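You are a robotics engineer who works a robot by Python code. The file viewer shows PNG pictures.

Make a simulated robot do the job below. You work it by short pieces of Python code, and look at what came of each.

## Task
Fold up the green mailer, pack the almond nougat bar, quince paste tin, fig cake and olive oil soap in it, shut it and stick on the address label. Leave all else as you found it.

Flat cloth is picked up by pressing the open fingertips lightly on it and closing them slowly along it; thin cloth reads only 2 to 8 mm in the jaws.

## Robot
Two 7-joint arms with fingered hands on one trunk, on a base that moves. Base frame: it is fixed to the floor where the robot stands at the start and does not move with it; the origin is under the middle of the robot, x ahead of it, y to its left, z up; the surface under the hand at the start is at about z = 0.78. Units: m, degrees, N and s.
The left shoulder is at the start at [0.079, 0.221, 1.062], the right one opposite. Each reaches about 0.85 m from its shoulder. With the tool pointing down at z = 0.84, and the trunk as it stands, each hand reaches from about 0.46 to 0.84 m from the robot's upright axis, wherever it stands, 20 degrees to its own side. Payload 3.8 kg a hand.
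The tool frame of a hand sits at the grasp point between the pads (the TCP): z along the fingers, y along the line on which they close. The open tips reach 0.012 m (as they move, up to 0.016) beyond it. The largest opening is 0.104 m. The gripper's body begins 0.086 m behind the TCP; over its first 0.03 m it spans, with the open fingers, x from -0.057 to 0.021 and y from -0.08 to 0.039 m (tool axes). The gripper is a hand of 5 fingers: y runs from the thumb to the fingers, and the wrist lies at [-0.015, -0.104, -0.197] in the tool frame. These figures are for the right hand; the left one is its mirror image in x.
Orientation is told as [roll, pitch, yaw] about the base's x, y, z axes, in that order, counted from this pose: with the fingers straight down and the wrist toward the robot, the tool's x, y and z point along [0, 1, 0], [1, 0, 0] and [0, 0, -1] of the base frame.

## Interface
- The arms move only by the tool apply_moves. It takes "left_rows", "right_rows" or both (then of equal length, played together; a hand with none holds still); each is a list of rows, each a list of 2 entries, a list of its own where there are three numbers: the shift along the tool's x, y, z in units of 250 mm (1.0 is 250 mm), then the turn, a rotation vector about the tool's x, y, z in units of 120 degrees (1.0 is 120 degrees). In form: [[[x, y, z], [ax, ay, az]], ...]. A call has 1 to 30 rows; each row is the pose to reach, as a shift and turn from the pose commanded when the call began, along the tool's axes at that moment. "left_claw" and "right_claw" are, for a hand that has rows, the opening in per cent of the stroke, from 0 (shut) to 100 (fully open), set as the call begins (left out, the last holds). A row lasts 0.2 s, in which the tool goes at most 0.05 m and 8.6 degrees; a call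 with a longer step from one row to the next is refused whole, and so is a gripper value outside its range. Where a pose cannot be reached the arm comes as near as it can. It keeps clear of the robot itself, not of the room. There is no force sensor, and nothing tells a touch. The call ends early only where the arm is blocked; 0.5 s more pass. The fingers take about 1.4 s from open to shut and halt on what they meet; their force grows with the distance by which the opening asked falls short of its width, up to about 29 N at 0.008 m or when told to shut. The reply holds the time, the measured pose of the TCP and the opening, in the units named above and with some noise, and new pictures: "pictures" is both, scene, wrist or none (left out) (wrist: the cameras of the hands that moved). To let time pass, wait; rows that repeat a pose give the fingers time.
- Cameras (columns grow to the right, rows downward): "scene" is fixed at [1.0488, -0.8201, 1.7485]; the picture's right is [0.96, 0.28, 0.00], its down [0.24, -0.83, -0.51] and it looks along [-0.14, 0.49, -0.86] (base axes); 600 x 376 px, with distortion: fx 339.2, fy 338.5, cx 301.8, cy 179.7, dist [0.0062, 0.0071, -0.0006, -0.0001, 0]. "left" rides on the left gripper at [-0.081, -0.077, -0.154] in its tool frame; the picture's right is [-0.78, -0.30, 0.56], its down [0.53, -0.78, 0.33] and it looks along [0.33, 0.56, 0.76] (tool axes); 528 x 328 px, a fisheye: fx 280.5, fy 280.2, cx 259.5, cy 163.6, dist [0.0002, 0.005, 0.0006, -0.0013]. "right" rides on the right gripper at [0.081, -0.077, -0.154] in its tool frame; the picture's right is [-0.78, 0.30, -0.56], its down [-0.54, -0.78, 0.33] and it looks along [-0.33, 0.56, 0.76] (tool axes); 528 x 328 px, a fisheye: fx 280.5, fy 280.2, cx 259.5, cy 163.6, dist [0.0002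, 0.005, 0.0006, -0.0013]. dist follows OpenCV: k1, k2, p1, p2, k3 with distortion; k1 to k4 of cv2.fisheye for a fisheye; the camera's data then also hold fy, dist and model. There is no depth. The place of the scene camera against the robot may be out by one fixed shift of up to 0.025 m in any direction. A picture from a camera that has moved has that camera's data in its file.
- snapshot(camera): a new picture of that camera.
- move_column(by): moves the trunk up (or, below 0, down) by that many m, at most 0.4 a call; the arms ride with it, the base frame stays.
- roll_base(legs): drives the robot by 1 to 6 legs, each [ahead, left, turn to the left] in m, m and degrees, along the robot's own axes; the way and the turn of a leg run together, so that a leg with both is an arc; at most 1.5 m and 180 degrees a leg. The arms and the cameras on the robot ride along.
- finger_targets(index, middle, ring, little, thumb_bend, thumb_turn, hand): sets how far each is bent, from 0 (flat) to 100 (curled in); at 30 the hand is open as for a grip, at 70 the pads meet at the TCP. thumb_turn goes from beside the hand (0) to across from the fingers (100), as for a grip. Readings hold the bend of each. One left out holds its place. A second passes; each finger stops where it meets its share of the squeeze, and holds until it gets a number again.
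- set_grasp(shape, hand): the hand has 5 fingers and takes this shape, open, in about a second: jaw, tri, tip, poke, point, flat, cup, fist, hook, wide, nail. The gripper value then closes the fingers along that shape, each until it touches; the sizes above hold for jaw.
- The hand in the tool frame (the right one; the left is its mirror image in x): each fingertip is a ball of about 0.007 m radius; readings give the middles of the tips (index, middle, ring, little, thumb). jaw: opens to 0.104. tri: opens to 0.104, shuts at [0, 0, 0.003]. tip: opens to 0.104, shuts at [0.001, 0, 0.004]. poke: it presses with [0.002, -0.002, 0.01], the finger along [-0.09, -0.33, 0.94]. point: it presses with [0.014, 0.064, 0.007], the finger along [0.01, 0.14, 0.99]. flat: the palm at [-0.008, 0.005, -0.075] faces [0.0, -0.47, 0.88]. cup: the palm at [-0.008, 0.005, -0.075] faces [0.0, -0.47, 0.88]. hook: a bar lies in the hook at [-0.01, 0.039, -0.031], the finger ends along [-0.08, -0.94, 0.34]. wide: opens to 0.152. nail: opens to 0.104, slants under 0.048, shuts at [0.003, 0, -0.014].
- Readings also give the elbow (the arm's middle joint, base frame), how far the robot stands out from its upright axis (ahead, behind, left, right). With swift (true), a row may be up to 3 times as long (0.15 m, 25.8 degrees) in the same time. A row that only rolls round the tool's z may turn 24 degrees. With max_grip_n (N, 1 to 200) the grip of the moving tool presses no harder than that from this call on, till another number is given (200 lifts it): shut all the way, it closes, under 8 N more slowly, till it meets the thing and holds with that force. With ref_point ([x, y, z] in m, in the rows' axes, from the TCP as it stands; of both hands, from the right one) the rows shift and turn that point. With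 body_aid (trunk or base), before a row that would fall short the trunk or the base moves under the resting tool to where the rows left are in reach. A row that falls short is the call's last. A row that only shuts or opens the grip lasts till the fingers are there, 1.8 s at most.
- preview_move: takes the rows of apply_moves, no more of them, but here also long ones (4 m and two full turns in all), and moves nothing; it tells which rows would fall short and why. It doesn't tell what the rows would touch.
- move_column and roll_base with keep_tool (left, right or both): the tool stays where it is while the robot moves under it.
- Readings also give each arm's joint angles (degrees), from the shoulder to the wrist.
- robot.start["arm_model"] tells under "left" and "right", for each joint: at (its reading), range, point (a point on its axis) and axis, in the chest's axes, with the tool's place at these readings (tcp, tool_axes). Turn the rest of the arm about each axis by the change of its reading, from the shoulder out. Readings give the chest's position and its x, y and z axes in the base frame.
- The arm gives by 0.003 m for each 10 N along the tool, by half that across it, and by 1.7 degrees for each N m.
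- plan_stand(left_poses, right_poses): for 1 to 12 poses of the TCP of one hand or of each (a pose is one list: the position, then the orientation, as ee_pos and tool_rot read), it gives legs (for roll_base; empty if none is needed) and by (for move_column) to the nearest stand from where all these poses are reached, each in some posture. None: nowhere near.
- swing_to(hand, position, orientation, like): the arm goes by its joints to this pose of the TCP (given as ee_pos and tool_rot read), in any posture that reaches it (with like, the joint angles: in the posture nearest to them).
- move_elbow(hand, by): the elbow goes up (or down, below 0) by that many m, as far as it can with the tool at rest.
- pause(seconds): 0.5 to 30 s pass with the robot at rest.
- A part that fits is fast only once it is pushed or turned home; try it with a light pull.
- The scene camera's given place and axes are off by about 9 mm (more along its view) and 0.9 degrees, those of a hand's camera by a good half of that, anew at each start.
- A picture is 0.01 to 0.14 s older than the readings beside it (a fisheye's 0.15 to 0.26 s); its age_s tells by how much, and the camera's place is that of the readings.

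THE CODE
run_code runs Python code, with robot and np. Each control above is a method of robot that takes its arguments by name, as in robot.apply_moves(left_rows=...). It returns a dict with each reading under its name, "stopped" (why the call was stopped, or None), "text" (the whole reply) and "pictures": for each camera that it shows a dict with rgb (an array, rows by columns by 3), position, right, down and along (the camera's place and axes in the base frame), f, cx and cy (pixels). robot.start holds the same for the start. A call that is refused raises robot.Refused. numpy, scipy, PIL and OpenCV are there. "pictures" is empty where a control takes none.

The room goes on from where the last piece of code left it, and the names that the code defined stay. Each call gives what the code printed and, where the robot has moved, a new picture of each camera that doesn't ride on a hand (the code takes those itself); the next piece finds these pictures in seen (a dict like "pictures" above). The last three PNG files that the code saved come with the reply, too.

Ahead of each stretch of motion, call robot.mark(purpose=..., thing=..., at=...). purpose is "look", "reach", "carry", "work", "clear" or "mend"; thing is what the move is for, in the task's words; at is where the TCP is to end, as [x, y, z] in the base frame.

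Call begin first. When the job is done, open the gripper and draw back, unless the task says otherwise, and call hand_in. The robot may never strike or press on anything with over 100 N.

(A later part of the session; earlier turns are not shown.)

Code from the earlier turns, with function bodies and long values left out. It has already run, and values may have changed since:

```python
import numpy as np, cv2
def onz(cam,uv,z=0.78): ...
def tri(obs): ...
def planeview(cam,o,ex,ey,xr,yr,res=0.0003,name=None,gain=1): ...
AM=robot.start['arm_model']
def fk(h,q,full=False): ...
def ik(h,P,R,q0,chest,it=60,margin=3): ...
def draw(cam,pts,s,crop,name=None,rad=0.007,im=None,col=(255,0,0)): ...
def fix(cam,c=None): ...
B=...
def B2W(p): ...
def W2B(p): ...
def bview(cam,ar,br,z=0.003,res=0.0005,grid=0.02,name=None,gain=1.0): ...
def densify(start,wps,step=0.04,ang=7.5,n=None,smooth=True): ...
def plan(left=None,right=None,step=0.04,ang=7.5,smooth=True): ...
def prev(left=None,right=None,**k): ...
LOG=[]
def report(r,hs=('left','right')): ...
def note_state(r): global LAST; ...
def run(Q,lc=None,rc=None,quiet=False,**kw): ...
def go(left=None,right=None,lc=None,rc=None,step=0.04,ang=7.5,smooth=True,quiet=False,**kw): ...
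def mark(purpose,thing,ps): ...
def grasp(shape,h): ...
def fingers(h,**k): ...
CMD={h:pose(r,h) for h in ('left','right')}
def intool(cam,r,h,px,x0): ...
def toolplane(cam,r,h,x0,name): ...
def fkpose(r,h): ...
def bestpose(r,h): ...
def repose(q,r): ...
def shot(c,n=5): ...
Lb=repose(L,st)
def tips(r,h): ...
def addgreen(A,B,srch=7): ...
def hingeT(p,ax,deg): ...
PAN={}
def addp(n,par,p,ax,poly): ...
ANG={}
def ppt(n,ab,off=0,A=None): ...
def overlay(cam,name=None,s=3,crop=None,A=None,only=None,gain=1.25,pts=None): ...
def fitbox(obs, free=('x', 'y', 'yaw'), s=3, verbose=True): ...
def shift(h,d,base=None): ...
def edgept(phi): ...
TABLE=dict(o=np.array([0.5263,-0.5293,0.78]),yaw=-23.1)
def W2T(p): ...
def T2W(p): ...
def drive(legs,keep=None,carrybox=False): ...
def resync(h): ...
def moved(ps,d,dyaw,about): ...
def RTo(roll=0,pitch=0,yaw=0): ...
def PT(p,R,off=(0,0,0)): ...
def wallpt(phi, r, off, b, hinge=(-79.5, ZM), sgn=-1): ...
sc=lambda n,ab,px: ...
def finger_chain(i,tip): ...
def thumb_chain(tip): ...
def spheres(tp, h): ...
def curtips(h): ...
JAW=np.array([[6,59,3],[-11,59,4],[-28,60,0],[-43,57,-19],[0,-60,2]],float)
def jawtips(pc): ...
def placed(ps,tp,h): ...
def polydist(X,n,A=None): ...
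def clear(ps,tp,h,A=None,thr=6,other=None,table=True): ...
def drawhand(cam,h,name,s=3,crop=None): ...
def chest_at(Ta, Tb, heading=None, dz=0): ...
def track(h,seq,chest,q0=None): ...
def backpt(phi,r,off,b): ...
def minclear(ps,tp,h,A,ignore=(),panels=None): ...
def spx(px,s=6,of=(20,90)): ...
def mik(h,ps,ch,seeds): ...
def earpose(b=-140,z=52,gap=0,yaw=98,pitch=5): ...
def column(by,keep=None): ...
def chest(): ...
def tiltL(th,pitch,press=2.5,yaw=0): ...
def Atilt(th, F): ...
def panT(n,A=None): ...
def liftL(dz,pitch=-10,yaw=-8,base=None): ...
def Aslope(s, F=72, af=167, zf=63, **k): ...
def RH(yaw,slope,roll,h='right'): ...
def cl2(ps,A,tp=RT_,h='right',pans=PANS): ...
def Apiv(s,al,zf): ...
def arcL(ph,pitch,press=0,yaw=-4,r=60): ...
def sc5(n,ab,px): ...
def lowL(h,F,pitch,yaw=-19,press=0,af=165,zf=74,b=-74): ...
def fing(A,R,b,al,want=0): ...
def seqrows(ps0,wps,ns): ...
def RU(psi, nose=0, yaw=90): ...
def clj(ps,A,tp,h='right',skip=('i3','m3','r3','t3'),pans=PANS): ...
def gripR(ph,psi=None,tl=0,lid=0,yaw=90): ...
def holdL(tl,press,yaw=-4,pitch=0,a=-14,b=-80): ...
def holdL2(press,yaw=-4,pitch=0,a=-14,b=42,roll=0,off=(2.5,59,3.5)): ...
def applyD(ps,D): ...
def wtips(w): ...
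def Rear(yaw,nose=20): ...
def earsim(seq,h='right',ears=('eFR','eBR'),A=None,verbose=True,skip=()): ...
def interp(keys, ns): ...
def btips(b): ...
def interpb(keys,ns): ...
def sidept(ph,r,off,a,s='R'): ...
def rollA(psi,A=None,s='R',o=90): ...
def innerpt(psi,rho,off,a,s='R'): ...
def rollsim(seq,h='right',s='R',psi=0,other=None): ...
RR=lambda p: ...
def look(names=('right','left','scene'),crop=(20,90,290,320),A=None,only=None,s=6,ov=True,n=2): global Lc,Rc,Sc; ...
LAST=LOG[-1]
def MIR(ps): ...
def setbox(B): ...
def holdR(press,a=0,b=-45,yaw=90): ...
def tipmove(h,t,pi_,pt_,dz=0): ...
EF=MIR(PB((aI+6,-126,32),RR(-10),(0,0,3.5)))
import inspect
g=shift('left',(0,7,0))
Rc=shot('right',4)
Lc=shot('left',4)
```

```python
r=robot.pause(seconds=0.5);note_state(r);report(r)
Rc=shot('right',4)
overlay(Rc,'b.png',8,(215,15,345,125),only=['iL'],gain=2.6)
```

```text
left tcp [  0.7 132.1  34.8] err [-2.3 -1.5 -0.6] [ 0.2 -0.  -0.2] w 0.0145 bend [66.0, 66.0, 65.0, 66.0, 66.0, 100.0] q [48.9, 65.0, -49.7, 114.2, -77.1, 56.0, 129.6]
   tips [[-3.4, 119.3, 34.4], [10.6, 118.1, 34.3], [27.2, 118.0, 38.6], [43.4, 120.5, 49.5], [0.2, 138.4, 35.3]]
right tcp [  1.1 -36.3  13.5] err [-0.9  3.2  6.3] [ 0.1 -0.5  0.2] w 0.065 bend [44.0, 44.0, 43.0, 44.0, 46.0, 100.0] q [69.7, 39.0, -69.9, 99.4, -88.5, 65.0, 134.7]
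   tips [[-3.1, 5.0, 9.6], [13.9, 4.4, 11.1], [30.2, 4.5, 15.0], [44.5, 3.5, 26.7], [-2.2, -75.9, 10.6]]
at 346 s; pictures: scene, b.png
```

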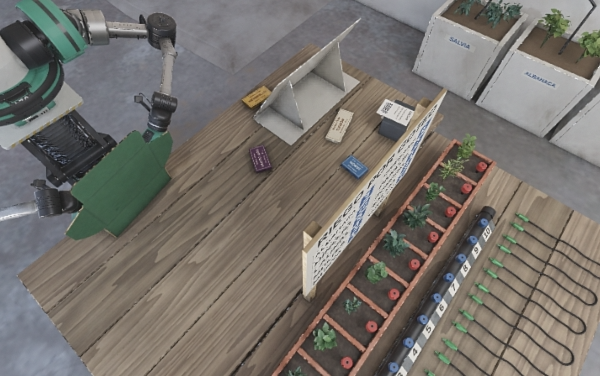

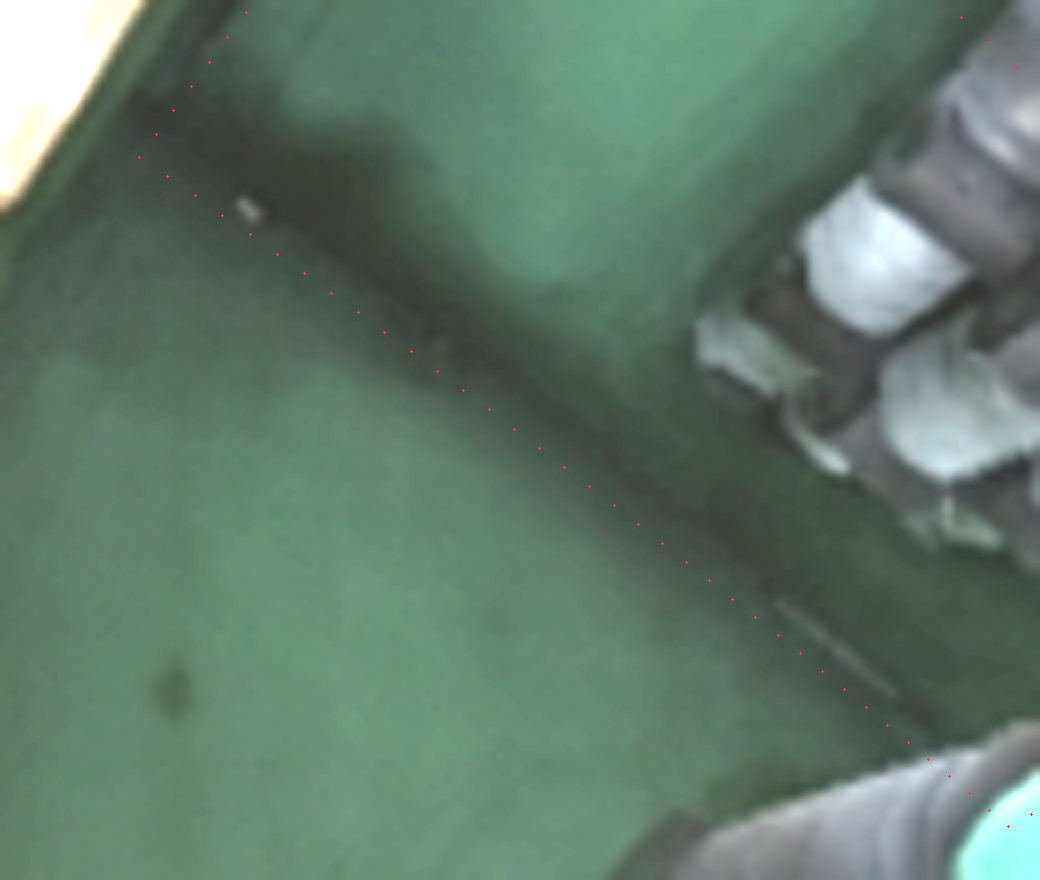

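```python
print(LAST['text'])
cams={k:v for k,v in globals().items() if isinstance(v,dict) and 'rgb' in v}
for k,v in cams.items():print(k,v['rgb'].shape,W2T(np.array(v['position'])).round(0),np.round(v['along'],2))
Sc=shot('scene',8)
overlay(Sc,'a.png',7,(230,0,460,200),only=[],gain=1.1)
for px in [(413,72),(478,100),(548,132),(420,22),(380,12),(350,0)]:print(px,W2T(onz(Sc,px,0.0)[0]).round(0))
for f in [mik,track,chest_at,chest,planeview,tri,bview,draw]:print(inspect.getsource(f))
```

```text
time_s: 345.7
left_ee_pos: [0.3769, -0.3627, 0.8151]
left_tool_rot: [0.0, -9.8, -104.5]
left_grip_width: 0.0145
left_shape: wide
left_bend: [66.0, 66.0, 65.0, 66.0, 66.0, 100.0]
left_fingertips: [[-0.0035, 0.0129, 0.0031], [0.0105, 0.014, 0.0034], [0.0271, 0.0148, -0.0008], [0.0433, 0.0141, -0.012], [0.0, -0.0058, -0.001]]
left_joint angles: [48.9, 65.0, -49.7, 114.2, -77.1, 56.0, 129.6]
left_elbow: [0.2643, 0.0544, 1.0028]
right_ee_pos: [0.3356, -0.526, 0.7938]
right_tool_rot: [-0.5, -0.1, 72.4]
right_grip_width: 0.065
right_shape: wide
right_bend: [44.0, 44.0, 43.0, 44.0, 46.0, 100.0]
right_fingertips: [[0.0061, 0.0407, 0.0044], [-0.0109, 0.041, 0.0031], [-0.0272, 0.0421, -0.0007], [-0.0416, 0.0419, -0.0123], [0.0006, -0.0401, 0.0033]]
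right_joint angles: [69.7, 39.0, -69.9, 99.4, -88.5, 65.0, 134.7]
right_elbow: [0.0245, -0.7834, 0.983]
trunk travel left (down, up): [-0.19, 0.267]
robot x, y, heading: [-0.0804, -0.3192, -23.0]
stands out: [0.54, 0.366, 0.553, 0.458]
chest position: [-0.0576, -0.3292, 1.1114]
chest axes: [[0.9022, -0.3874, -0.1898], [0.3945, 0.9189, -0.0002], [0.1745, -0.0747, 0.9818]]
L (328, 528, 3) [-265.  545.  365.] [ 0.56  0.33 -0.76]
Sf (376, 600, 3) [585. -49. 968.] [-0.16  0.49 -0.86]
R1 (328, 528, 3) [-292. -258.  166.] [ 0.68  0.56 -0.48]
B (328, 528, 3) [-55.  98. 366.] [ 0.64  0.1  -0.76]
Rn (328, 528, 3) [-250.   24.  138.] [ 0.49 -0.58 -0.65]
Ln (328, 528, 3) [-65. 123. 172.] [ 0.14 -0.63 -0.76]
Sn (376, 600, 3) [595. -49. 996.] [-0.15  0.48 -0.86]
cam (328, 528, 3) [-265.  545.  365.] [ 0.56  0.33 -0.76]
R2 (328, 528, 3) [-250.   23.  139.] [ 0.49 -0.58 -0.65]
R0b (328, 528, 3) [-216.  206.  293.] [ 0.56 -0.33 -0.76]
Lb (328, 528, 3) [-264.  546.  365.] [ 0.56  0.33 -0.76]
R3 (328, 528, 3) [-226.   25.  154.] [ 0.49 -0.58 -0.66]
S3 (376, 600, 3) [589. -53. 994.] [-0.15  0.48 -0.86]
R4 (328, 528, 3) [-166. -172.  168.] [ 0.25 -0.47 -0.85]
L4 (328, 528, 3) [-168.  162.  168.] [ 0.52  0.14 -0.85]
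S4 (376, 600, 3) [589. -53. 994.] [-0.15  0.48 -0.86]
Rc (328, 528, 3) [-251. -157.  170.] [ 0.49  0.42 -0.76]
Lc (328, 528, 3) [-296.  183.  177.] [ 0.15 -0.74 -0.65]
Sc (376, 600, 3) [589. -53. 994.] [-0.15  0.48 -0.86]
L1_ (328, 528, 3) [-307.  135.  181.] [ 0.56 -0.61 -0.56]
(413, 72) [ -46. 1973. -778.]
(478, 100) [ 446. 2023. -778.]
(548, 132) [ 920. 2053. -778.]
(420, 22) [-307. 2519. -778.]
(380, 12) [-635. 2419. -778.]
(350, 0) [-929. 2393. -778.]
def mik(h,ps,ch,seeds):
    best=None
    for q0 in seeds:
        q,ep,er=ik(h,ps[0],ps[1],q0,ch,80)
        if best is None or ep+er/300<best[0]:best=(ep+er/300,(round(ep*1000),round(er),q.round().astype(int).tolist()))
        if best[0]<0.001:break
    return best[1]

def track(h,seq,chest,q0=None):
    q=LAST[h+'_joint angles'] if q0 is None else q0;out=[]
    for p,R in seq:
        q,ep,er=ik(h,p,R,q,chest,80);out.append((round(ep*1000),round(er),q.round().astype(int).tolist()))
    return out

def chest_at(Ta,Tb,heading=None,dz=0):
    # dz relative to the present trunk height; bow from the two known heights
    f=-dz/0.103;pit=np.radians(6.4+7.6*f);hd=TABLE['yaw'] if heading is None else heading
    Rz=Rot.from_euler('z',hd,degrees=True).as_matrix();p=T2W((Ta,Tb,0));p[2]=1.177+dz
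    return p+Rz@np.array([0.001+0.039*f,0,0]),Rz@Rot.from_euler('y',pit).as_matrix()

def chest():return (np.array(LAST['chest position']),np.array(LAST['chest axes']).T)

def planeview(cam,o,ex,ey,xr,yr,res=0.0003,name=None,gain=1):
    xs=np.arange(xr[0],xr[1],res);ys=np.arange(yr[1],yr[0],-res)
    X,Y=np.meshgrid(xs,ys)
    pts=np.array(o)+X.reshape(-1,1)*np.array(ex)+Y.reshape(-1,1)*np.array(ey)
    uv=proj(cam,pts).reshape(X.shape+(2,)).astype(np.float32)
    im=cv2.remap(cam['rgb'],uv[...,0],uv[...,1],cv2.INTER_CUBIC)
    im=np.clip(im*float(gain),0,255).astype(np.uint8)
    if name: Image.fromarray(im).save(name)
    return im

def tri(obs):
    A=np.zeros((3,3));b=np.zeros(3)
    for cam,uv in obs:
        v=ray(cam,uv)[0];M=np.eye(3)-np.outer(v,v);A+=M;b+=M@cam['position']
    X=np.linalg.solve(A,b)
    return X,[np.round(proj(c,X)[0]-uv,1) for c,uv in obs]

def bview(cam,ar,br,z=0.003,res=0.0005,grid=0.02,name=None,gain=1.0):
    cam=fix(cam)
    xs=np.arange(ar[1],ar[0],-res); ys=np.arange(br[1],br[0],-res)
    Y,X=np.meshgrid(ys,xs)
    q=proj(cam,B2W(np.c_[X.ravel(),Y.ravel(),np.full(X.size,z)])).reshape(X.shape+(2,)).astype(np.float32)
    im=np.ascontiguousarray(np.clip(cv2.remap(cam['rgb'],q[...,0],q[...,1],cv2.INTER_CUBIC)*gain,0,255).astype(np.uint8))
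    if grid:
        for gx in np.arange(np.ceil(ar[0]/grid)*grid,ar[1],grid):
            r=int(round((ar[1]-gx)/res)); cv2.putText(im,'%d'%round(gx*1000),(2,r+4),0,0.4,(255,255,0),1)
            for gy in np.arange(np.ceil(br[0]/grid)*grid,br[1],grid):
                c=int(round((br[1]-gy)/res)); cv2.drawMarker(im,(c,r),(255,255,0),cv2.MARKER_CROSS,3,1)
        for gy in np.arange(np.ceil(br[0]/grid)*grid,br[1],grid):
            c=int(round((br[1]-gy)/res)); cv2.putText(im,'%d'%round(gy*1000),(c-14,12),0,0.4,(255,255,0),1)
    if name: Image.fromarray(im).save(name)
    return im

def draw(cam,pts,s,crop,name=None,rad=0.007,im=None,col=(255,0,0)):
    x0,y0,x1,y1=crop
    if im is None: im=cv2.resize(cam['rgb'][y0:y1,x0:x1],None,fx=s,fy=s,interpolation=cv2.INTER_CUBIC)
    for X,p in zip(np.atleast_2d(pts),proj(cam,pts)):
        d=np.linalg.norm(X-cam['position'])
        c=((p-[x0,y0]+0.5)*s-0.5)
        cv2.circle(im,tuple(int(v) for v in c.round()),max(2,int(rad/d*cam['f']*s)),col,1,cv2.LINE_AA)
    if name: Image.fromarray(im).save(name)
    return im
at 346 s; pictures: a.png
```

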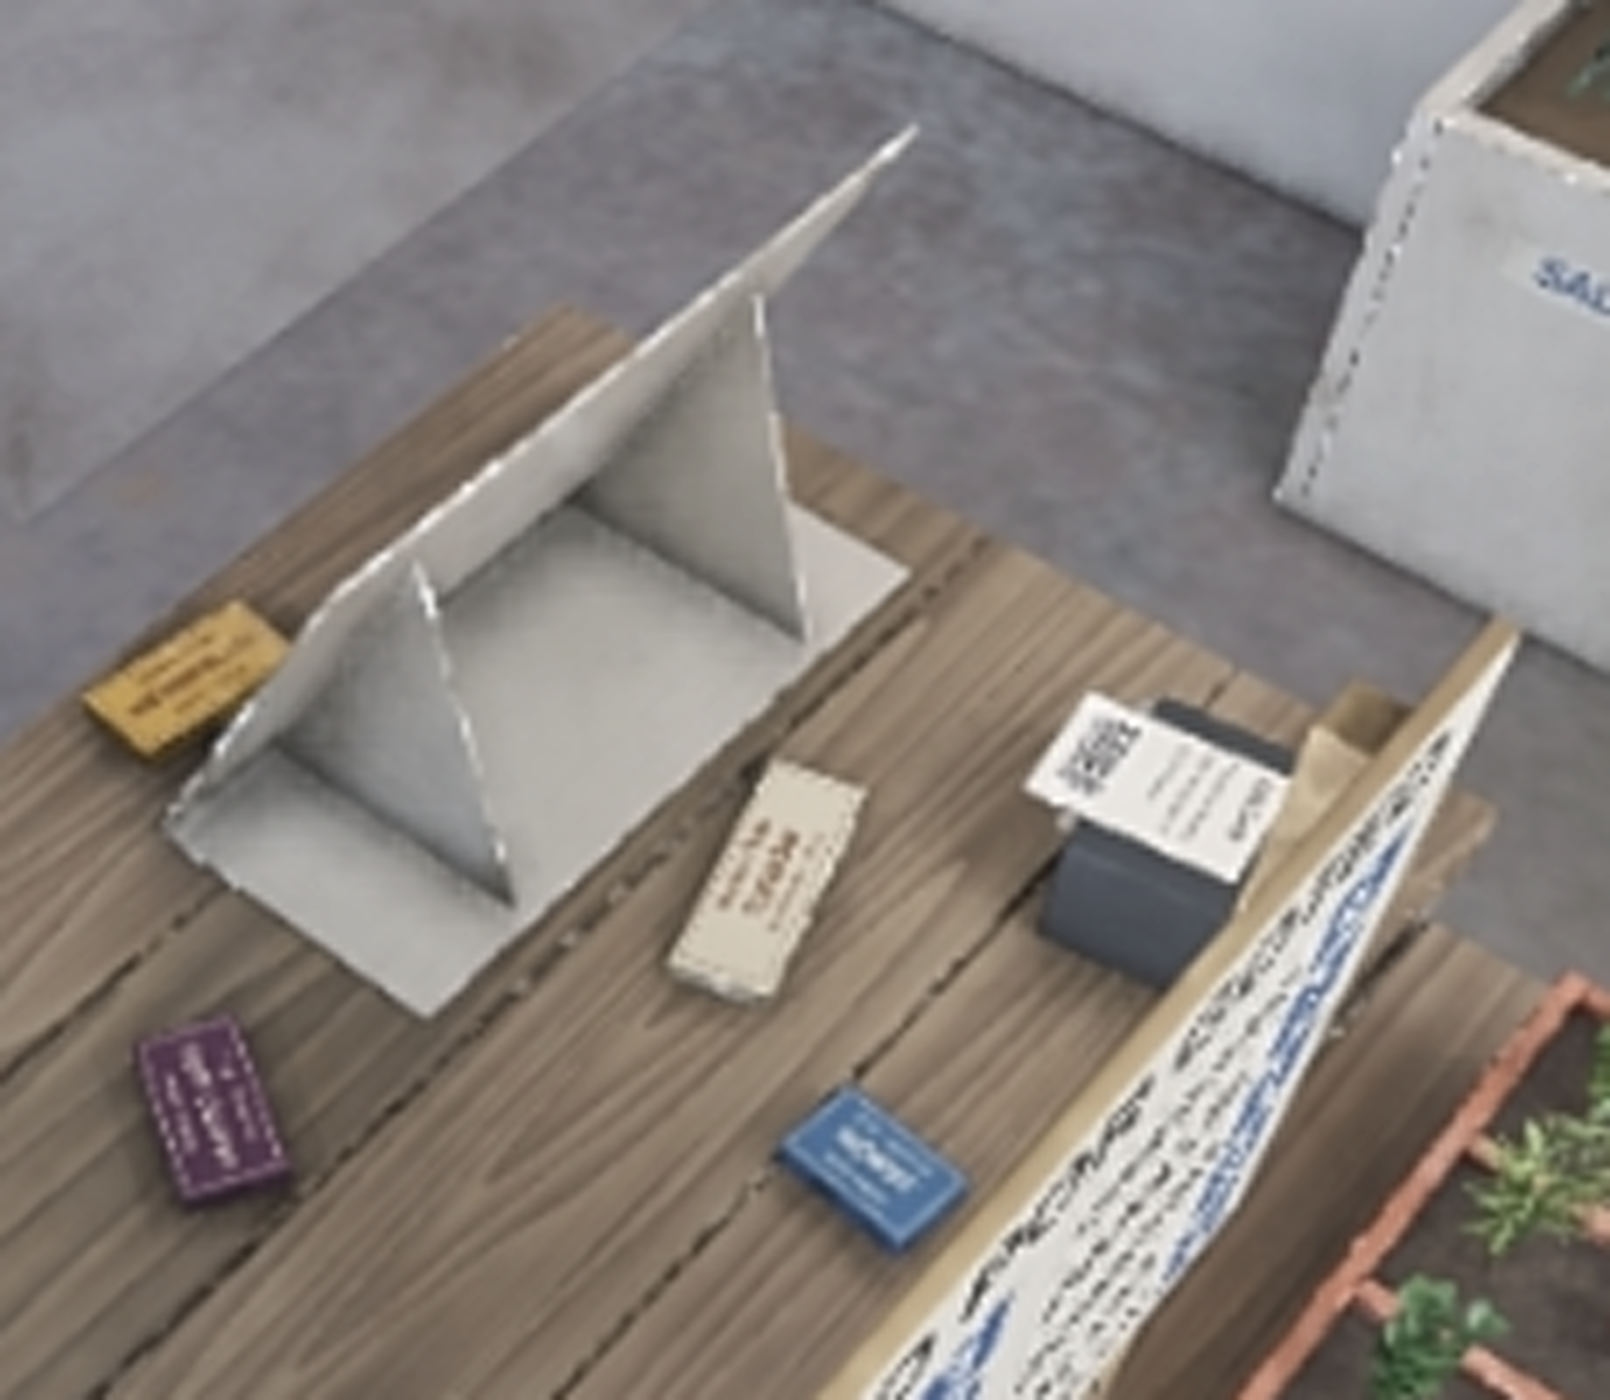

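```python
overlay(Lb,'a.png',3,only=[],gain=1.0)
overlay(B,'b.png',3,only=[],gain=1.0)
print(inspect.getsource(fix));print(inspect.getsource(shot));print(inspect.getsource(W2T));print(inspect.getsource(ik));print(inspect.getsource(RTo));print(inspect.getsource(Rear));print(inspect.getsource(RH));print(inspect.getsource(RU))
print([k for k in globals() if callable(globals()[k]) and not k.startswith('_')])
```

```text
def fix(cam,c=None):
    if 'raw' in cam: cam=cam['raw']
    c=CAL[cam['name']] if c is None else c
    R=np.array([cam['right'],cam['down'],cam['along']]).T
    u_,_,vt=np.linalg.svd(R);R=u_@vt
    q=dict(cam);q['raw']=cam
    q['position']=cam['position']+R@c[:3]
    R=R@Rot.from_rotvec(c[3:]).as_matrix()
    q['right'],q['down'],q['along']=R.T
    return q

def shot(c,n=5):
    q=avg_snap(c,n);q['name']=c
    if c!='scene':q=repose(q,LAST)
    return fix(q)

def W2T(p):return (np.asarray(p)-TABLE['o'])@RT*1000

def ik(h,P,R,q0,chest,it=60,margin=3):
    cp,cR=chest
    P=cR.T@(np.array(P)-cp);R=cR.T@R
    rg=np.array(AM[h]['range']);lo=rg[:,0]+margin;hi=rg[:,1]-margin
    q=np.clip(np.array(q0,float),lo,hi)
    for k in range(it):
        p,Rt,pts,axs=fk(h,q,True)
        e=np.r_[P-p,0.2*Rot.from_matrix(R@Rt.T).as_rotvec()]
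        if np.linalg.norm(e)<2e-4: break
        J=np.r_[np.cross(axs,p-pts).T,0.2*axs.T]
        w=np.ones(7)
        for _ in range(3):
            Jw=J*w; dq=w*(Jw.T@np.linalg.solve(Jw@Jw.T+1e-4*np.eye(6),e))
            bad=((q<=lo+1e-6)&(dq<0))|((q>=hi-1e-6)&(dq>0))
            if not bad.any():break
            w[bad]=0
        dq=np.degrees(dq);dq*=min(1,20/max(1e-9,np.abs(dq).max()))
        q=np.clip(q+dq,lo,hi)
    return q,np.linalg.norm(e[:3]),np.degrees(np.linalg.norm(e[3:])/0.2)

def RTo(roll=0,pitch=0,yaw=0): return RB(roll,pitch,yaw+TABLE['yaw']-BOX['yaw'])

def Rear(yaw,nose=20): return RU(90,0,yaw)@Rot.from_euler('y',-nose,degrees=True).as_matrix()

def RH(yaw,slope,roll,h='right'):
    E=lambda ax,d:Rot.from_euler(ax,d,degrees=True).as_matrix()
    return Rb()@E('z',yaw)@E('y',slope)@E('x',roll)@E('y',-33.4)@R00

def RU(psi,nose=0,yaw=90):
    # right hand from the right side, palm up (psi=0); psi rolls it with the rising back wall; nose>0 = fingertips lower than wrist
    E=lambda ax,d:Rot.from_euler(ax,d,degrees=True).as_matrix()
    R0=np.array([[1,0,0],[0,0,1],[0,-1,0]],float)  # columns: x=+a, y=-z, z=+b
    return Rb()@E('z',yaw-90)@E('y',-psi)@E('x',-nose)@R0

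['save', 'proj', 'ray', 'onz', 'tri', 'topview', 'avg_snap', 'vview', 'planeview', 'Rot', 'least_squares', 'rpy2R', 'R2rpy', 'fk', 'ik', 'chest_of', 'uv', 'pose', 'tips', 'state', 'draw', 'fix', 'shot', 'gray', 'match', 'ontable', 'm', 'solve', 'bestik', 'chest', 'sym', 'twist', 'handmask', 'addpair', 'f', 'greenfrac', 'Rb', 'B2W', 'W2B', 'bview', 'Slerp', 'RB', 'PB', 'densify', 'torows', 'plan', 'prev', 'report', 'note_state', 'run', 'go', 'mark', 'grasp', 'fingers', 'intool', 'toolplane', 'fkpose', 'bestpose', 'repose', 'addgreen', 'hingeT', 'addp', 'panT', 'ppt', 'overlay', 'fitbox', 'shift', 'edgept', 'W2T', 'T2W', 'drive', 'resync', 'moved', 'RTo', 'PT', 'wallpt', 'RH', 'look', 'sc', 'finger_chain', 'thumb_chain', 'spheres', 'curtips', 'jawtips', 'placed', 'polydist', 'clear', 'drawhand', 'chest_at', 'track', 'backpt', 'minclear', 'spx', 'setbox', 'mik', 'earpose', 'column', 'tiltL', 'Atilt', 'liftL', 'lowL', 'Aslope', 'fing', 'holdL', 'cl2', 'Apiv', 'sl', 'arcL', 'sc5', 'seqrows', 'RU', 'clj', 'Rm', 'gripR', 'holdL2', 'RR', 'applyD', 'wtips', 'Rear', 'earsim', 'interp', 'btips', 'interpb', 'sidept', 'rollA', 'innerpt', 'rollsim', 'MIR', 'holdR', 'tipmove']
at 346 s; pictures: a.png, b.png
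```

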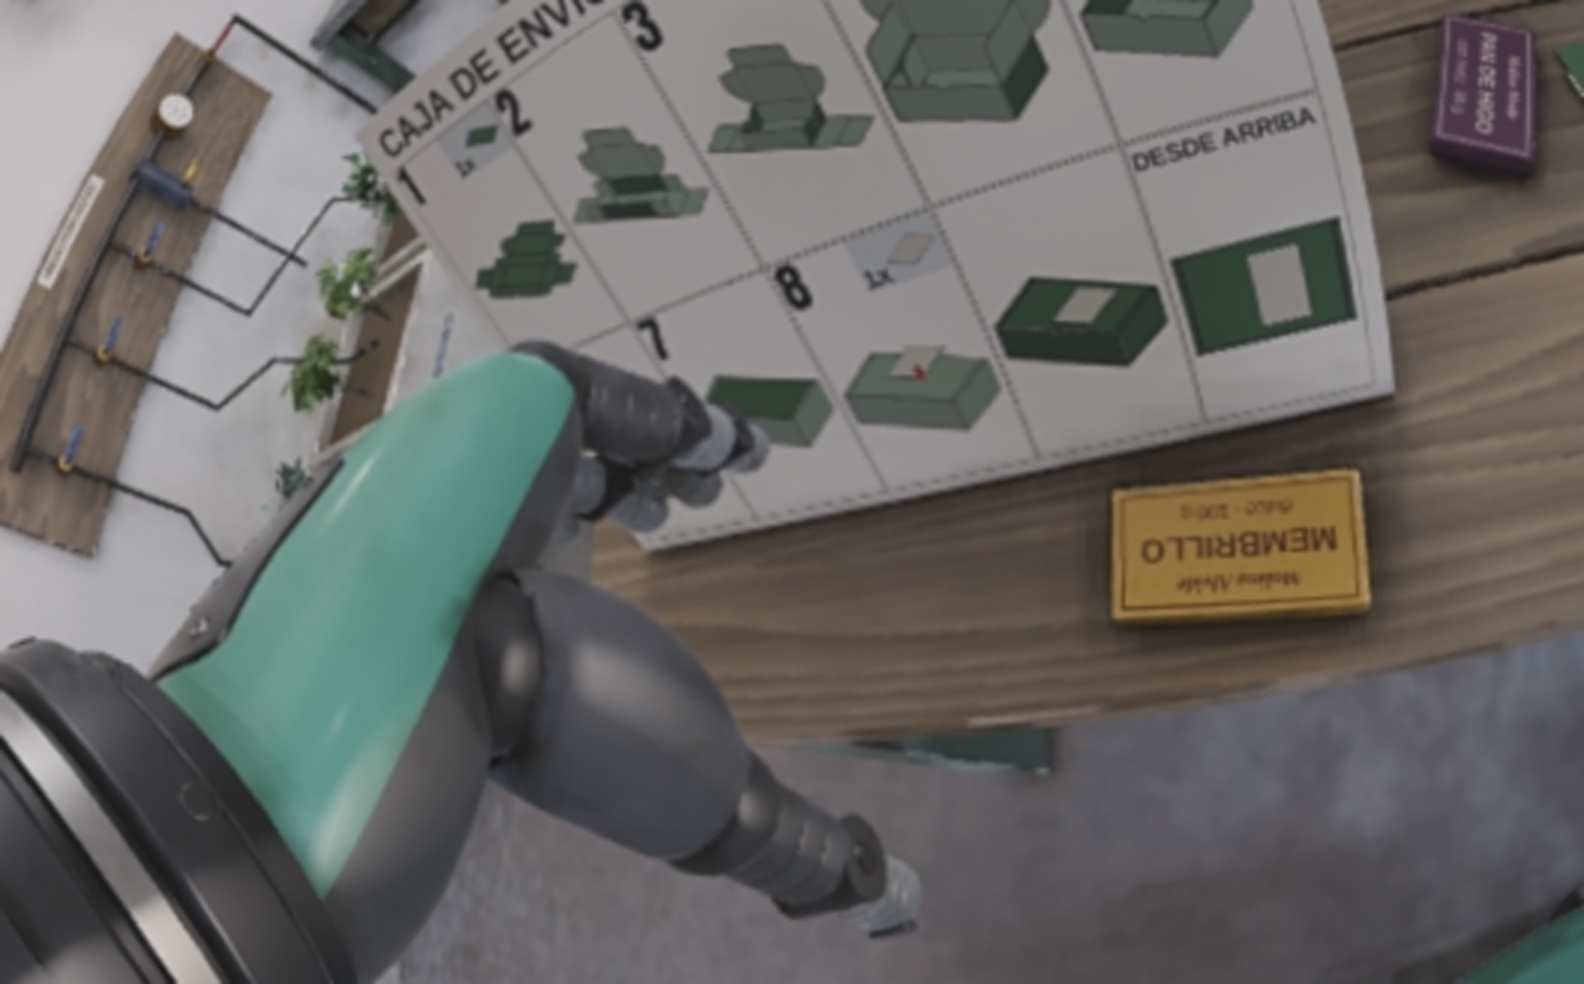

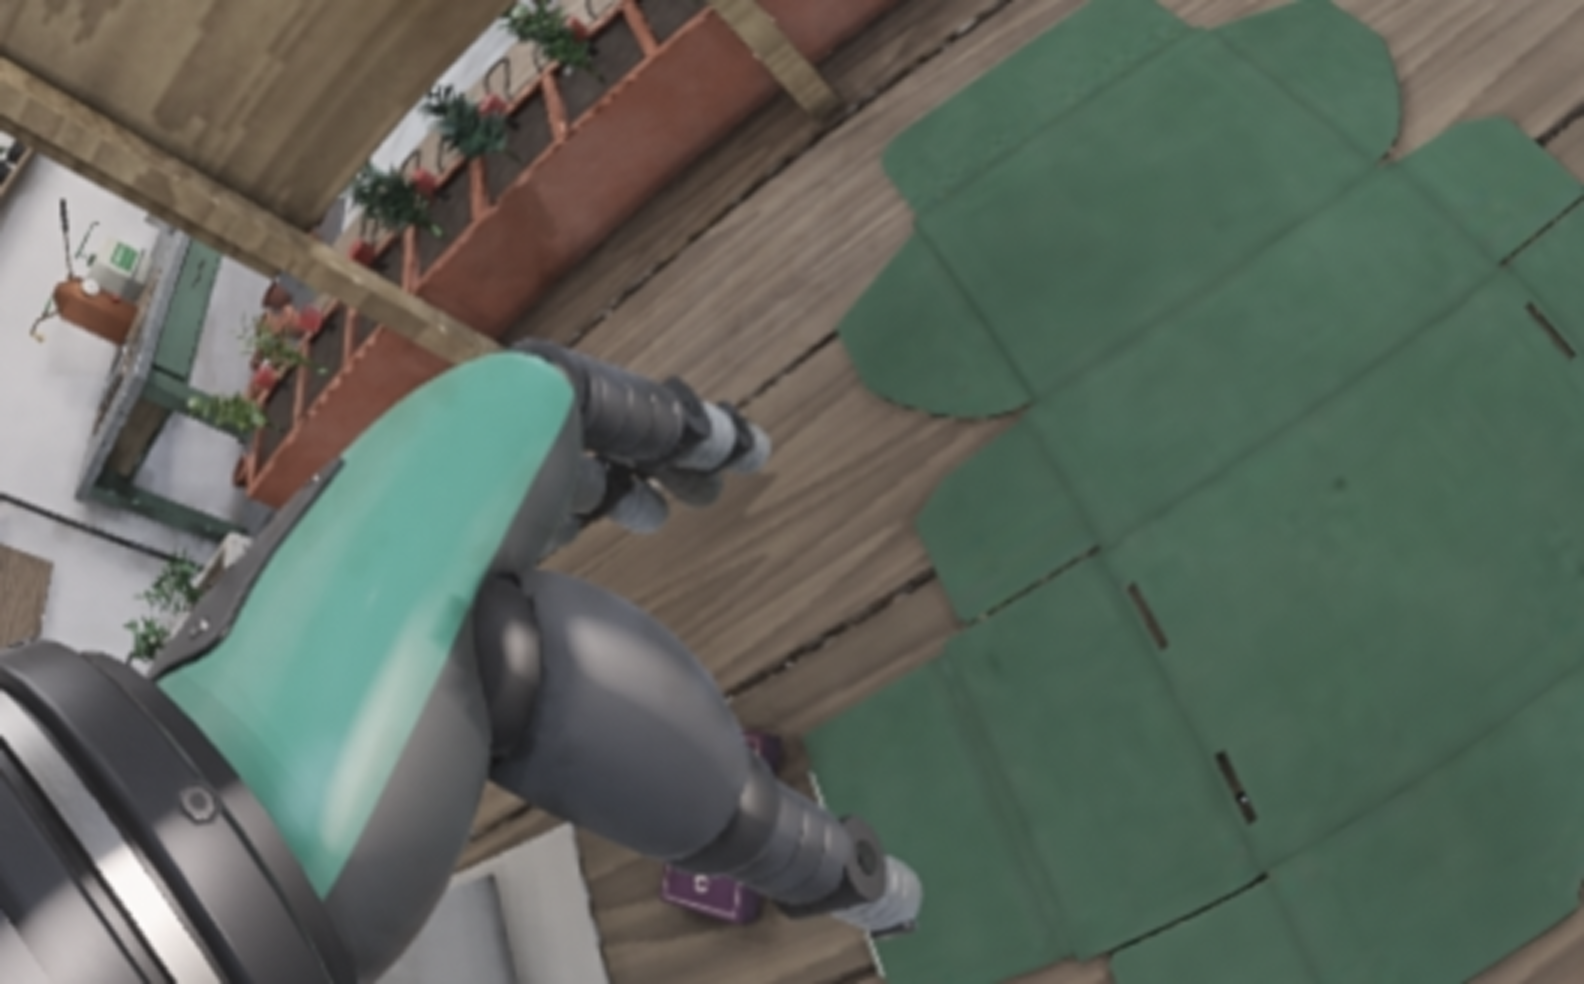

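```python
zp=lambda X,Y:np.array([(X+.5)/7-.5+230,(Y+.5)/7-.5])
hp=lambda X,Y,s=3:np.array([(X+.5)/s-.5,(Y+.5)/s-.5])
Lb_=fix(Lb)
for n,a,b in [('stand topL',(915,128),(360,132)),('stand botR',(168,825),(1392,392)),('q1',(235,602),(1113,618)),('q2',(88,695),(1370,605)),('q3',(148,752),(1358,470))]:
    X,e=tri([(Sc,zp(*a)),(Lb_,hp(*b))]);print(n,W2T(X).round(1),e)
def onT(px,z):return W2T(onz(Sc,zp(*px),0.7785+z/1000)[0]).round(0)
for z in (270,290):print('stand top',onT((915,128),z),onT((340,590),z))
print('base',[onT(p,3) for p in [(168,825),(428,1017),(908,572),(515,905),(805,640),(578,497),(270,740)]])
for z in (15,25):
    print('nougat',z,[onT(p,z) for p in [(775,762),(865,788),(768,990),(670,962)]])
    print('soap',z,[onT(p,z) for p in [(848,1088),(968,1185),(897,1240),(780,1143)]])
print('disp bottom',onT((1042,932),0),onT((1158,985),0))
for z in (60,80,100,120):print('disp top',z,onT((1075,822),z),'label',[onT(p,z) for p in [(1093,693),(1290,780),(1235,878),(1028,785)]])
print('table corner',onT((568,308),0),onT((1490,805),0),onT((985,535),0))
for z in (400,500,550,600):print('sign top',z,onT((1520,630),z),W2T(onz(Sc,(305,255),0.7785+z/1000)[0]).round(0))
print('post',W2T(onz(Sc,(308,298),0.7785)[0]).round(0),W2T(onz(Sc,(376,215),0.7785)[0]).round(0))
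overlay(Sc,'a.png',4,(270,60,500,320),only=[],gain=1.1)
overlay(Sc,'b.png',16,(365,85,435,150),only=[],gain=1.1)
```

```text
stand topL [ 52.9 891.5 264.2] [array([-0.1,  0.5]), array([-0.8, -0. ])]
stand botR [-101.4  475.1    2.7] [array([-1. ,  0.3]), array([-2.6, -1. ])]
q1 [-180.7  616.7   10.5] [array([-0.2,  0.1]), array([-0.7, -0.2])]
q2 [-193.7  508.6   12.9] [array([-0.9,  0.2]), array([-2.6, -1.2])]
q3 [-137.8  500.8   13.2] [array([-0.6,  0.2]), array([-1.7, -0.7])]
stand top [ 56. 886. 270.] [ 52. 474. 270.]
stand top [ 71. 860. 290.] [ 66. 460. 290.]
base [array([-99., 478.,   3.]), array([ 92., 473.,   3.]), array([ 95., 893.,   3.]), array([ 79., 558.,   3.]), array([ 82., 811.,   3.]), array([-90., 817.,   3.]), array([-99., 559.,   3.])]
nougat 15 [array([130., 717.,  15.]), array([178., 733.,  15.]), array([220., 591.,  15.]), array([170., 573.,  15.])]
soap 15 [array([287., 569.,  15.]), array([365., 560.,  15.]), array([357., 512.,  15.]), array([281., 521.,  15.])]
nougat 25 [array([134., 709.,  25.]), array([182., 725.,  25.]), array([223., 585.,  25.]), array([175., 567.,  25.])]
soap 25 [array([290., 562.,  25.]), array([367., 554.,  25.]), array([359., 507.,  25.]), array([284., 515.,  25.])]
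disp bottom [301. 725.   0.] [367. 735.  -0.]
disp top 60 [292. 748.  60.] label [array([250., 828.,  60.]), array([361., 843.,  60.]), array([374., 769.,  60.]), array([260., 753.,  60.])]
disp top 80 [298. 731.  80.] label [array([257., 809.,  80.]), array([366., 824.,  80.]), array([378., 751.,  80.]), array([267., 736.,  80.])]
disp top 100 [305. 713. 100.] label [array([265., 791., 100.]), array([371., 804., 100.]), array([383., 734., 100.]), array([274., 718., 100.])]
disp top 120 [311. 696. 120.] label [array([272., 772., 120.]), array([376., 785., 120.]), array([387., 716., 120.]), array([281., 701., 120.])]
table corner [-205.  947.    0.] [439. 955.   0.] [111. 950.  -0.]
sign top 400 [469. 626. 400.] [471.  95. 400.]
sign top 500 [489. 511. 500.] [491.  70. 500.]
sign top 550 [499. 454. 550.] [501.  58. 550.]
sign top 600 [509. 397. 600.] [511.  45. 600.]
post [478. 105.   0.] [481. 442.   0.]
at 346 s; pictures: a.png, b.png
```

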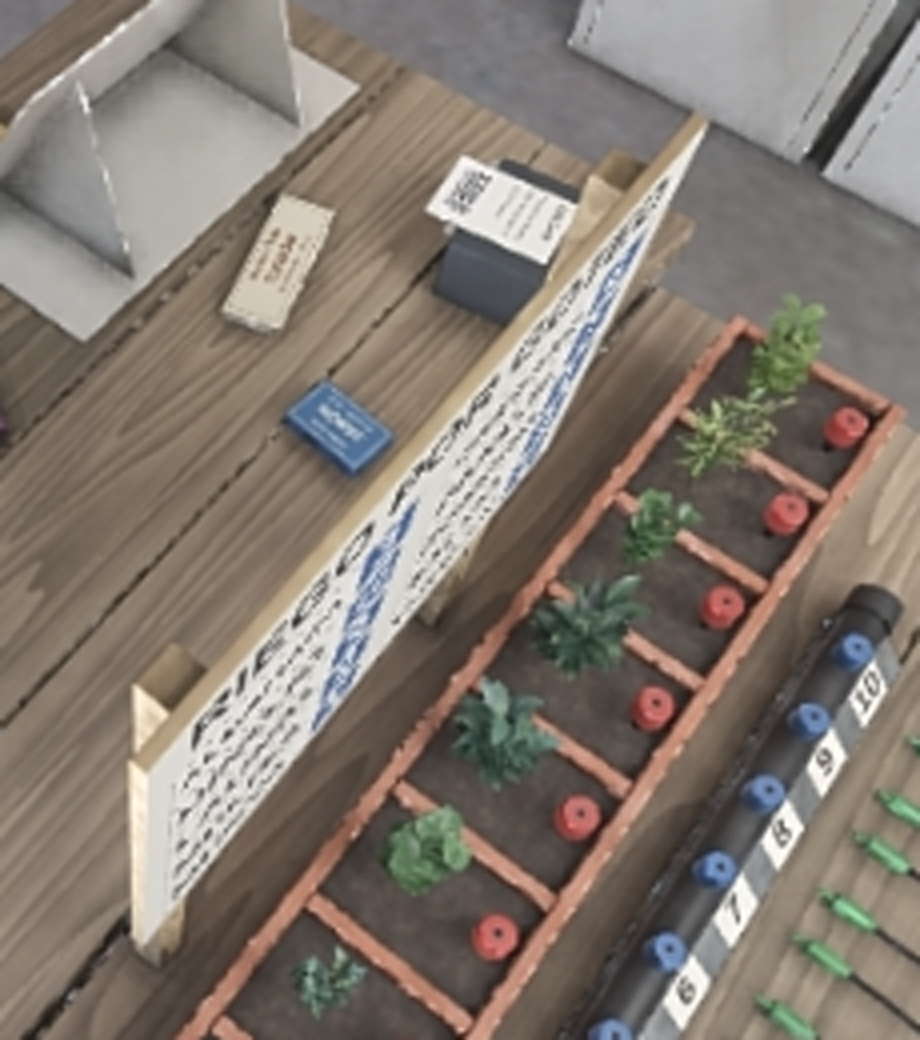

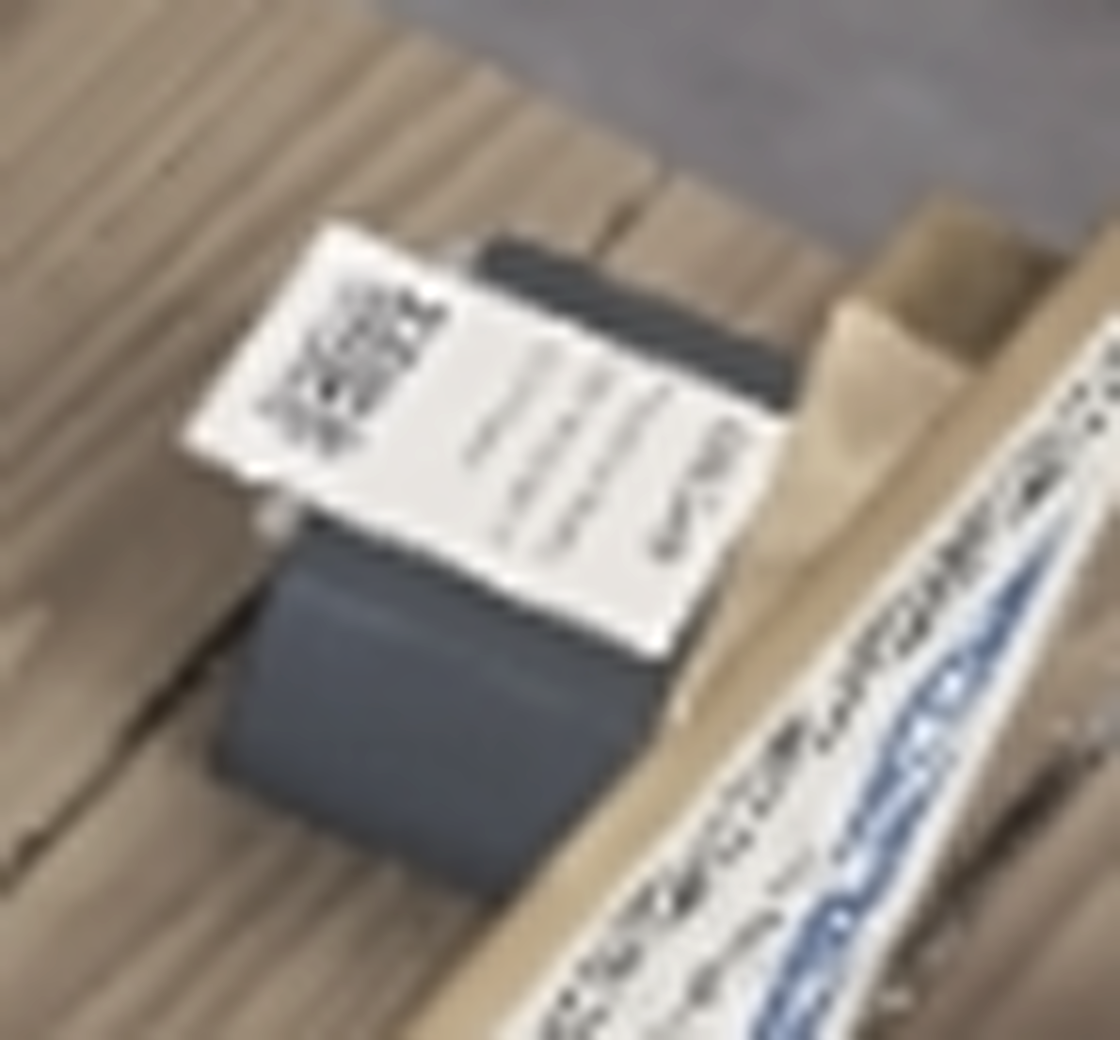

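```python
from scipy.spatial import cKDTree
for h in ('left','right'):
    p,Rt,pts,axs=fk(h,LAST[h+'_joint angles'],True);cp,cR=chest()
    print(h,(pts@cR.T+cp).round(3).tolist(),LAST[h+'_elbow'],AM[h]['range'])
print([(l['chest position'],l['robot x, y, heading'],l['trunk travel left (down, up)'],l['stands out']) for l in LOG[::12]])
```

```text
left [[0.038, -0.205, 1.104], [0.065, -0.141, 1.104], [0.118, -0.077, 1.075], [0.261, 0.052, 1.002], [0.331, -0.031, 0.992], [0.425, -0.233, 0.992], [0.415, -0.272, 0.955]] [0.2643, 0.0544, 1.0028] [[-66.0, 170.0], [-23.0, 147.0], [-147.0, 147.0], [2.0, 144.0], [-164.0, 164.0], [-115.0, 115.0], [-172.0, 172.0]]
right [[-0.082, -0.484, 1.104], [-0.109, -0.548, 1.104], [-0.077, -0.621, 1.069], [0.024, -0.781, 0.986], [0.128, -0.748, 0.98], [0.316, -0.629, 0.992], [0.326, -0.598, 0.948]] [0.0245, -0.7834, 0.983] [[-66.0, 170.0], [-23.0, 147.0], [-147.0, 147.0], [2.0, 144.0], [-164.0, 164.0], [-115.0, 115.0], [-172.0, 172.0]]
[([0.0259, -0.297, 1.1752], [0.0257, -0.2934, -22.7], [-0.25, 0.206], [0.652, 0.377, 0.407, 0.576]), ([-0.1296, -0.2284, 1.178], [-0.1373, -0.2298, -24.5], [-0.25, 0.206], [0.743, 0.381, 0.341, 0.554]), ([-0.1008, -0.2453, 1.1782], [-0.1012, -0.2443, -23.2], [-0.251, 0.206], [0.633, 0.391, 0.348, 0.503]), ([0.008, -0.3569, 1.1793], [0.0018, -0.3574, -22.9], [-0.25, 0.206], [0.598, 0.361, 0.365, 0.526]), ([0.0256, -0.3658, 1.1159], [0.0015, -0.3572, -22.9], [-0.19, 0.266], [0.7, 0.36, 0.365, 0.452]), ([0.024, -0.3654, 1.1164], [0.0015, -0.3571, -22.9], [-0.19, 0.266], [0.672, 0.36, 0.366, 0.402]), ([0.0258, -0.3648, 1.1156], [0.0015, -0.3572, -22.9], [-0.19, 0.266], [0.591, 0.36, 0.451, 0.504]), ([-0.0591, -0.3287, 1.116], [-0.0803, -0.3192, -23.0], [-0.19, 0.267], [0.543, 0.366, 0.419, 0.514]), ([-0.0586, -0.3292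, 1.1145], [-0.0803, -0.3192, -23.0], [-0.19, 0.267], [0.5, 0.366, 0.419, 0.54]), ([-0.0596, -0.3296, 1.1152], [-0.0804, -0.3192, -23.0], [-0.19, 0.267], [0.54, 0.366, 0.5, 0.458]), ([-0.0572, -0.3296, 1.1116], [-0.0804, -0.3192, -23.0], [-0.19, 0.267], [0.54, 0.366, 0.552, 0.458])]
at 346 s; pictures: none, as the robot has not moved
```

```python
def quad(p0,u,v,st=12):
    p0,u,v=map(lambda x:np.array(x,float),(p0,u,v));S,T_=np.meshgrid(np.linspace(0,1,max(2,int(np.linalg.norm(u)/st)+1)),np.linspace(0,1,max(2,int(np.linalg.norm(v)/st)+1)))
    return p0+S.reshape(-1,1)*u+T_.reshape(-1,1)*v
def cuboid(lo,hi,st=12):
    lo=np.array(lo,float);d=np.array(hi,float)-lo;E=np.diag(d);o=[]
    for k in range(3):
        for s in (0,1):o.append(quad(lo+s*E[k],E[(k+1)%3],E[(k+2)%3],st))
    return np.vstack(o)
def strut(b):
    P=quad((-100,b,0),(180,0,0),(0,0,230));return P[(P[:,0]>=-100+P[:,2]*153/265)&(P[:,0]<=80-P[:,2]*47/230)]
OBS={'stand':np.vstack([quad((-101,474,0),(154,0,266),(0,419,0)),strut(559),strut(815)]),
 'sign':np.vstack([cuboid((480,55,150),(505,460,560),20),cuboid((465,85,0),(495,120,540),20),cuboid((465,415,0),(495,455,540),20)]),
 'disp':cuboid((298,722,0),(385,838,90)),'plants':cuboid((510,-300,0),(680,880,200),25)}
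KD={k:cKDTree(v) for k,v in OBS.items()}
def boxcloud(A=None):
    o=[]
    for n in PAN:
        if n.startswith('slot'):continue
        V=np.array(PAN[n][3])[:,:2];lo=V.min(0);hi=V.max(0);G=quad((*lo,0),(hi[0]-lo[0],0,0),(0,hi[1]-lo[1],0),10)[:,:2]
        G=G[[cv2.pointPolygonTest(V.astype(np.float32),tuple(map(float,g)),True)>-1 for g in G]]
        o.append(ppt(n,G,0,A))
    return W2T(B2W(np.vstack(o)/1000))
def armsph(h,q,ch,tp=None):
    p,Rt,pts,axs=fk(h,q,True);cp,cR=ch;P=pts@cR.T+cp;p=cR@p+cp;R=cR@Rt
    X=[];r=[];N=[]
    for a,b,rr,nm in [(P[1],P[3],55,'upper'),(P[3],P[5],48,'fore')]:
        for t in np.linspace(0,1,12):X.append(a+(b-a)*t);r.append(rr);N.append(nm)
    A,Nn=spheres(JAW if tp is None else tp,h)
    return W2T(np.vstack([X,p+A[:,:3]/1000@R.T])),np.r_[r,A[:,3]],np.r_[N,Nn],W2T(P[3])
def armclear(h,q,ch,tp=None,thr=60,skip=()):
    X,r,N,el=armsph(h,q,ch,tp);o={}
    for k,t in KD.items():
        if k in skip:continue
        d=t.query(X)[0]-r;i=d.argmin()
        if d[i]<thr:o[k]=(N[i],round(d[i]))
    on=(X[:,0]>-209-r)&(X[:,1]<950+r)&np.isin(N,['upper','fore','wrist','cam','palm']);d=np.where(on,X[:,2]-r,999);i=d.argmin()
    if d[i]<thr:o['table']=(N[i],round(d[i]))
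    return o,el.round().astype(int).tolist()
def chestT(Ta,Tb,hd=0,z=1.177):return chest_at(Ta,Tb,TABLE['yaw']+hd,z-1.177)
def PRT(st,p,roll=0,pitch=0,yaw=0):
    # pose in the frame of a robot standing at st=(Ta,Tb,heading rel. table); p=(ahead,left,z above table) mm
    c,s=np.cos(np.radians(st[2])),np.sin(np.radians(st[2]))
    return PT((st[0]+c*p[0]-s*p[1],st[1]+s*p[0]+c*p[1],p[2]),RTo(roll,pitch,yaw+st[2]))
def stand_now():
    x,y,hd=LAST['robot x, y, heading'];t=W2T(np.array([x,y,0.78]));return (t[0],t[1],hd-TABLE['yaw'])
print(np.shape(JAW),stand_now())
st0=stand_now()
TRL=(400,200,330);TRR=(400,-200,330)
qL=track('left',densify(CMD['left'],[shift('left',(0,0,110)),PRT(st0,TRL,0,-10,-30)]),chestT(*st0))[-1];qR=track('right',densify(CMD['right'],[shift('right',(0,0,110)),PRT(st0,TRR,0,-10,20)]),chestT(*st0))[-1];print(qL,qR)
nou=PT((176,650,10),RTo(0,0,-164));soap=PT((323,538,12),RTo(0,-8,-96.7))
for st in [(400,1220,-100),(430,1220,-105),(400,1200,-105),(450,1230,-110),(380,1250,-100),(380,1200,-95)]:
  for z in (1.115,1.177):
    ch=chestT(*st,z=z);print(st,z)
    for h,g,tr,q0 in [('left',nou,PRT(st,TRL,0,-10,-30),qL[2]),('right',soap,PRT(st,TRR,0,-10,20),qR[2])]:
        t=track(h,densify(tr,[(g[0]+[0,0,0.12],g[1]),g]),ch,q0);print('   ',h,max(x[0] for x in t),t[-1],armclear(h,t[-1][2],ch))
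```

```text
(5, 3) (np.float64(-640.4857306235066), np.float64(-44.77643205608367), 0.10000000000000142)
(27, 18, [167, 89, -143, 125, -66, 56, 169]) (42, 12, [31, 8, 14, 141, -143, 112, 169])
(400, 1220, -100) 1.115
    left 29 (0, 0, [111, -5, -136, 57, -27, 26, 144]) ({'stand': (np.str_('r3'), 60)}, [511, 843, 359])
    right 45 (26, 25, [52, -10, -10, 59, -161, 53, 169]) ({}, [190, 979, 132])
(400, 1220, -100) 1.177
    left 30 (0, 0, [90, -10, -130, 34, -31, 32, 135]) ({'stand': (np.str_('r3'), 57)}, [490, 879, 344])
    right 34 (27, 18, [72, -16, -8, 5, -161, 27, 169]) ({'table': (np.str_('palm'), 58)}, [212, 941, 306])
(430, 1220, -105) 1.115
    left 28 (0, 0, [112, -3, -138, 58, -27, 24, 148]) ({'stand': (np.str_('r3'), 60)}, [518, 831, 363])
    right 48 (25, 22, [58, -13, -13, 49, -161, 52, 169]) ({'disp': (np.str_('fore'), 58), 'table': (np.str_('palm'), 59)}, [211, 978, 157])
(430, 1220, -105) 1.177
    left 31 (0, 0, [91, -8, -132, 36, -31, 30, 139]) ({'stand': (np.str_('r3'), 60)}, [500, 867, 348])
    right 33 (18, 16, [72, -18, -10, 5, -161, 26, 169]) ({}, [230, 959, 307])
(400, 1200, -105) 1.115
    left 28 (0, 0, [117, 2, -140, 72, -31, 18, 152]) ({}, [514, 806, 388])
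    right 50 (26, 25, [51, -14, -14, 59, -161, 53, 169]) ({}, [192, 980, 132])
(400, 1200, -105) 1.177
    left 32 (0, 0, [98, 0, -135, 56, -35, 21, 146]) ({}, [507, 827, 382])
    right 36 (28, 18, [71, -20, -10, 5, -161, 27, 169]) ({'table': (np.str_('palm'), 54)}, [210, 941, 304])
(450, 1230, -110) 1.115
    left 28 (0, 0, [112, 1, -139, 58, -29, 24, 150]) ({}, [523, 826, 363])
    right 46 (28, 17, [84, -20, -38, 5, -133, 35, 169]) ({}, [240, 958, 273])
(450, 1230, -110) 1.177
    left 32 (0, 0, [90, -4, -132, 35, -32, 30, 141]) ({}, [506, 862, 342])
    right 35 (22, 14, [70, -20, -12, 8, -161, 25, 169]) ({'disp': (np.str_('wrist'), 56)}, [240, 990, 299])
(380, 1250, -100) 1.115
    left 28 (0, 0, [107, -3, -133, 51, -28, 31, 139]) ({}, [500, 869, 340])
    right 45 (32, 22, [83, -17, -8, 5, -161, 35, 169]) ({'table': (np.str_('palm'), 54)}, [192, 941, 271])
(380, 1250, -100) 1.177
    left 31 (0, 0, [81, -16, -125, 11, -31, 44, 124]) ({}, [443, 934, 305])
    right 30 (16, 19, [72, -17, -8, 5, -161, 22, 169]) ({}, [197, 972, 306])
(380, 1200, -95) 1.115
    left 29 (0, 0, [113, -8, -136, 61, -26, 24, 143]) ({'stand': (np.str_('r3'), 60)}, [509, 839, 368])
    right 45 (28, 28, [42, -8, -7, 75, -161, 57, 169]) ({'table': (np.str_('upper'), 42)}, [183, 979, 97])
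(380, 1200, -95) 1.177
    left 39 (0, 0, [92, -11, -132, 41, -31, 29, 136]) ({'stand': (np.str_('r3'), 59)}, [495, 868, 353])
    right 29 (26, 24, [42, -8, -7, 55, -161, 44, 169]) ({'table': (np.str_('palm'), 48)}, [184, 984, 177])
at 346 s; pictures: none, as the robot has not moved
```

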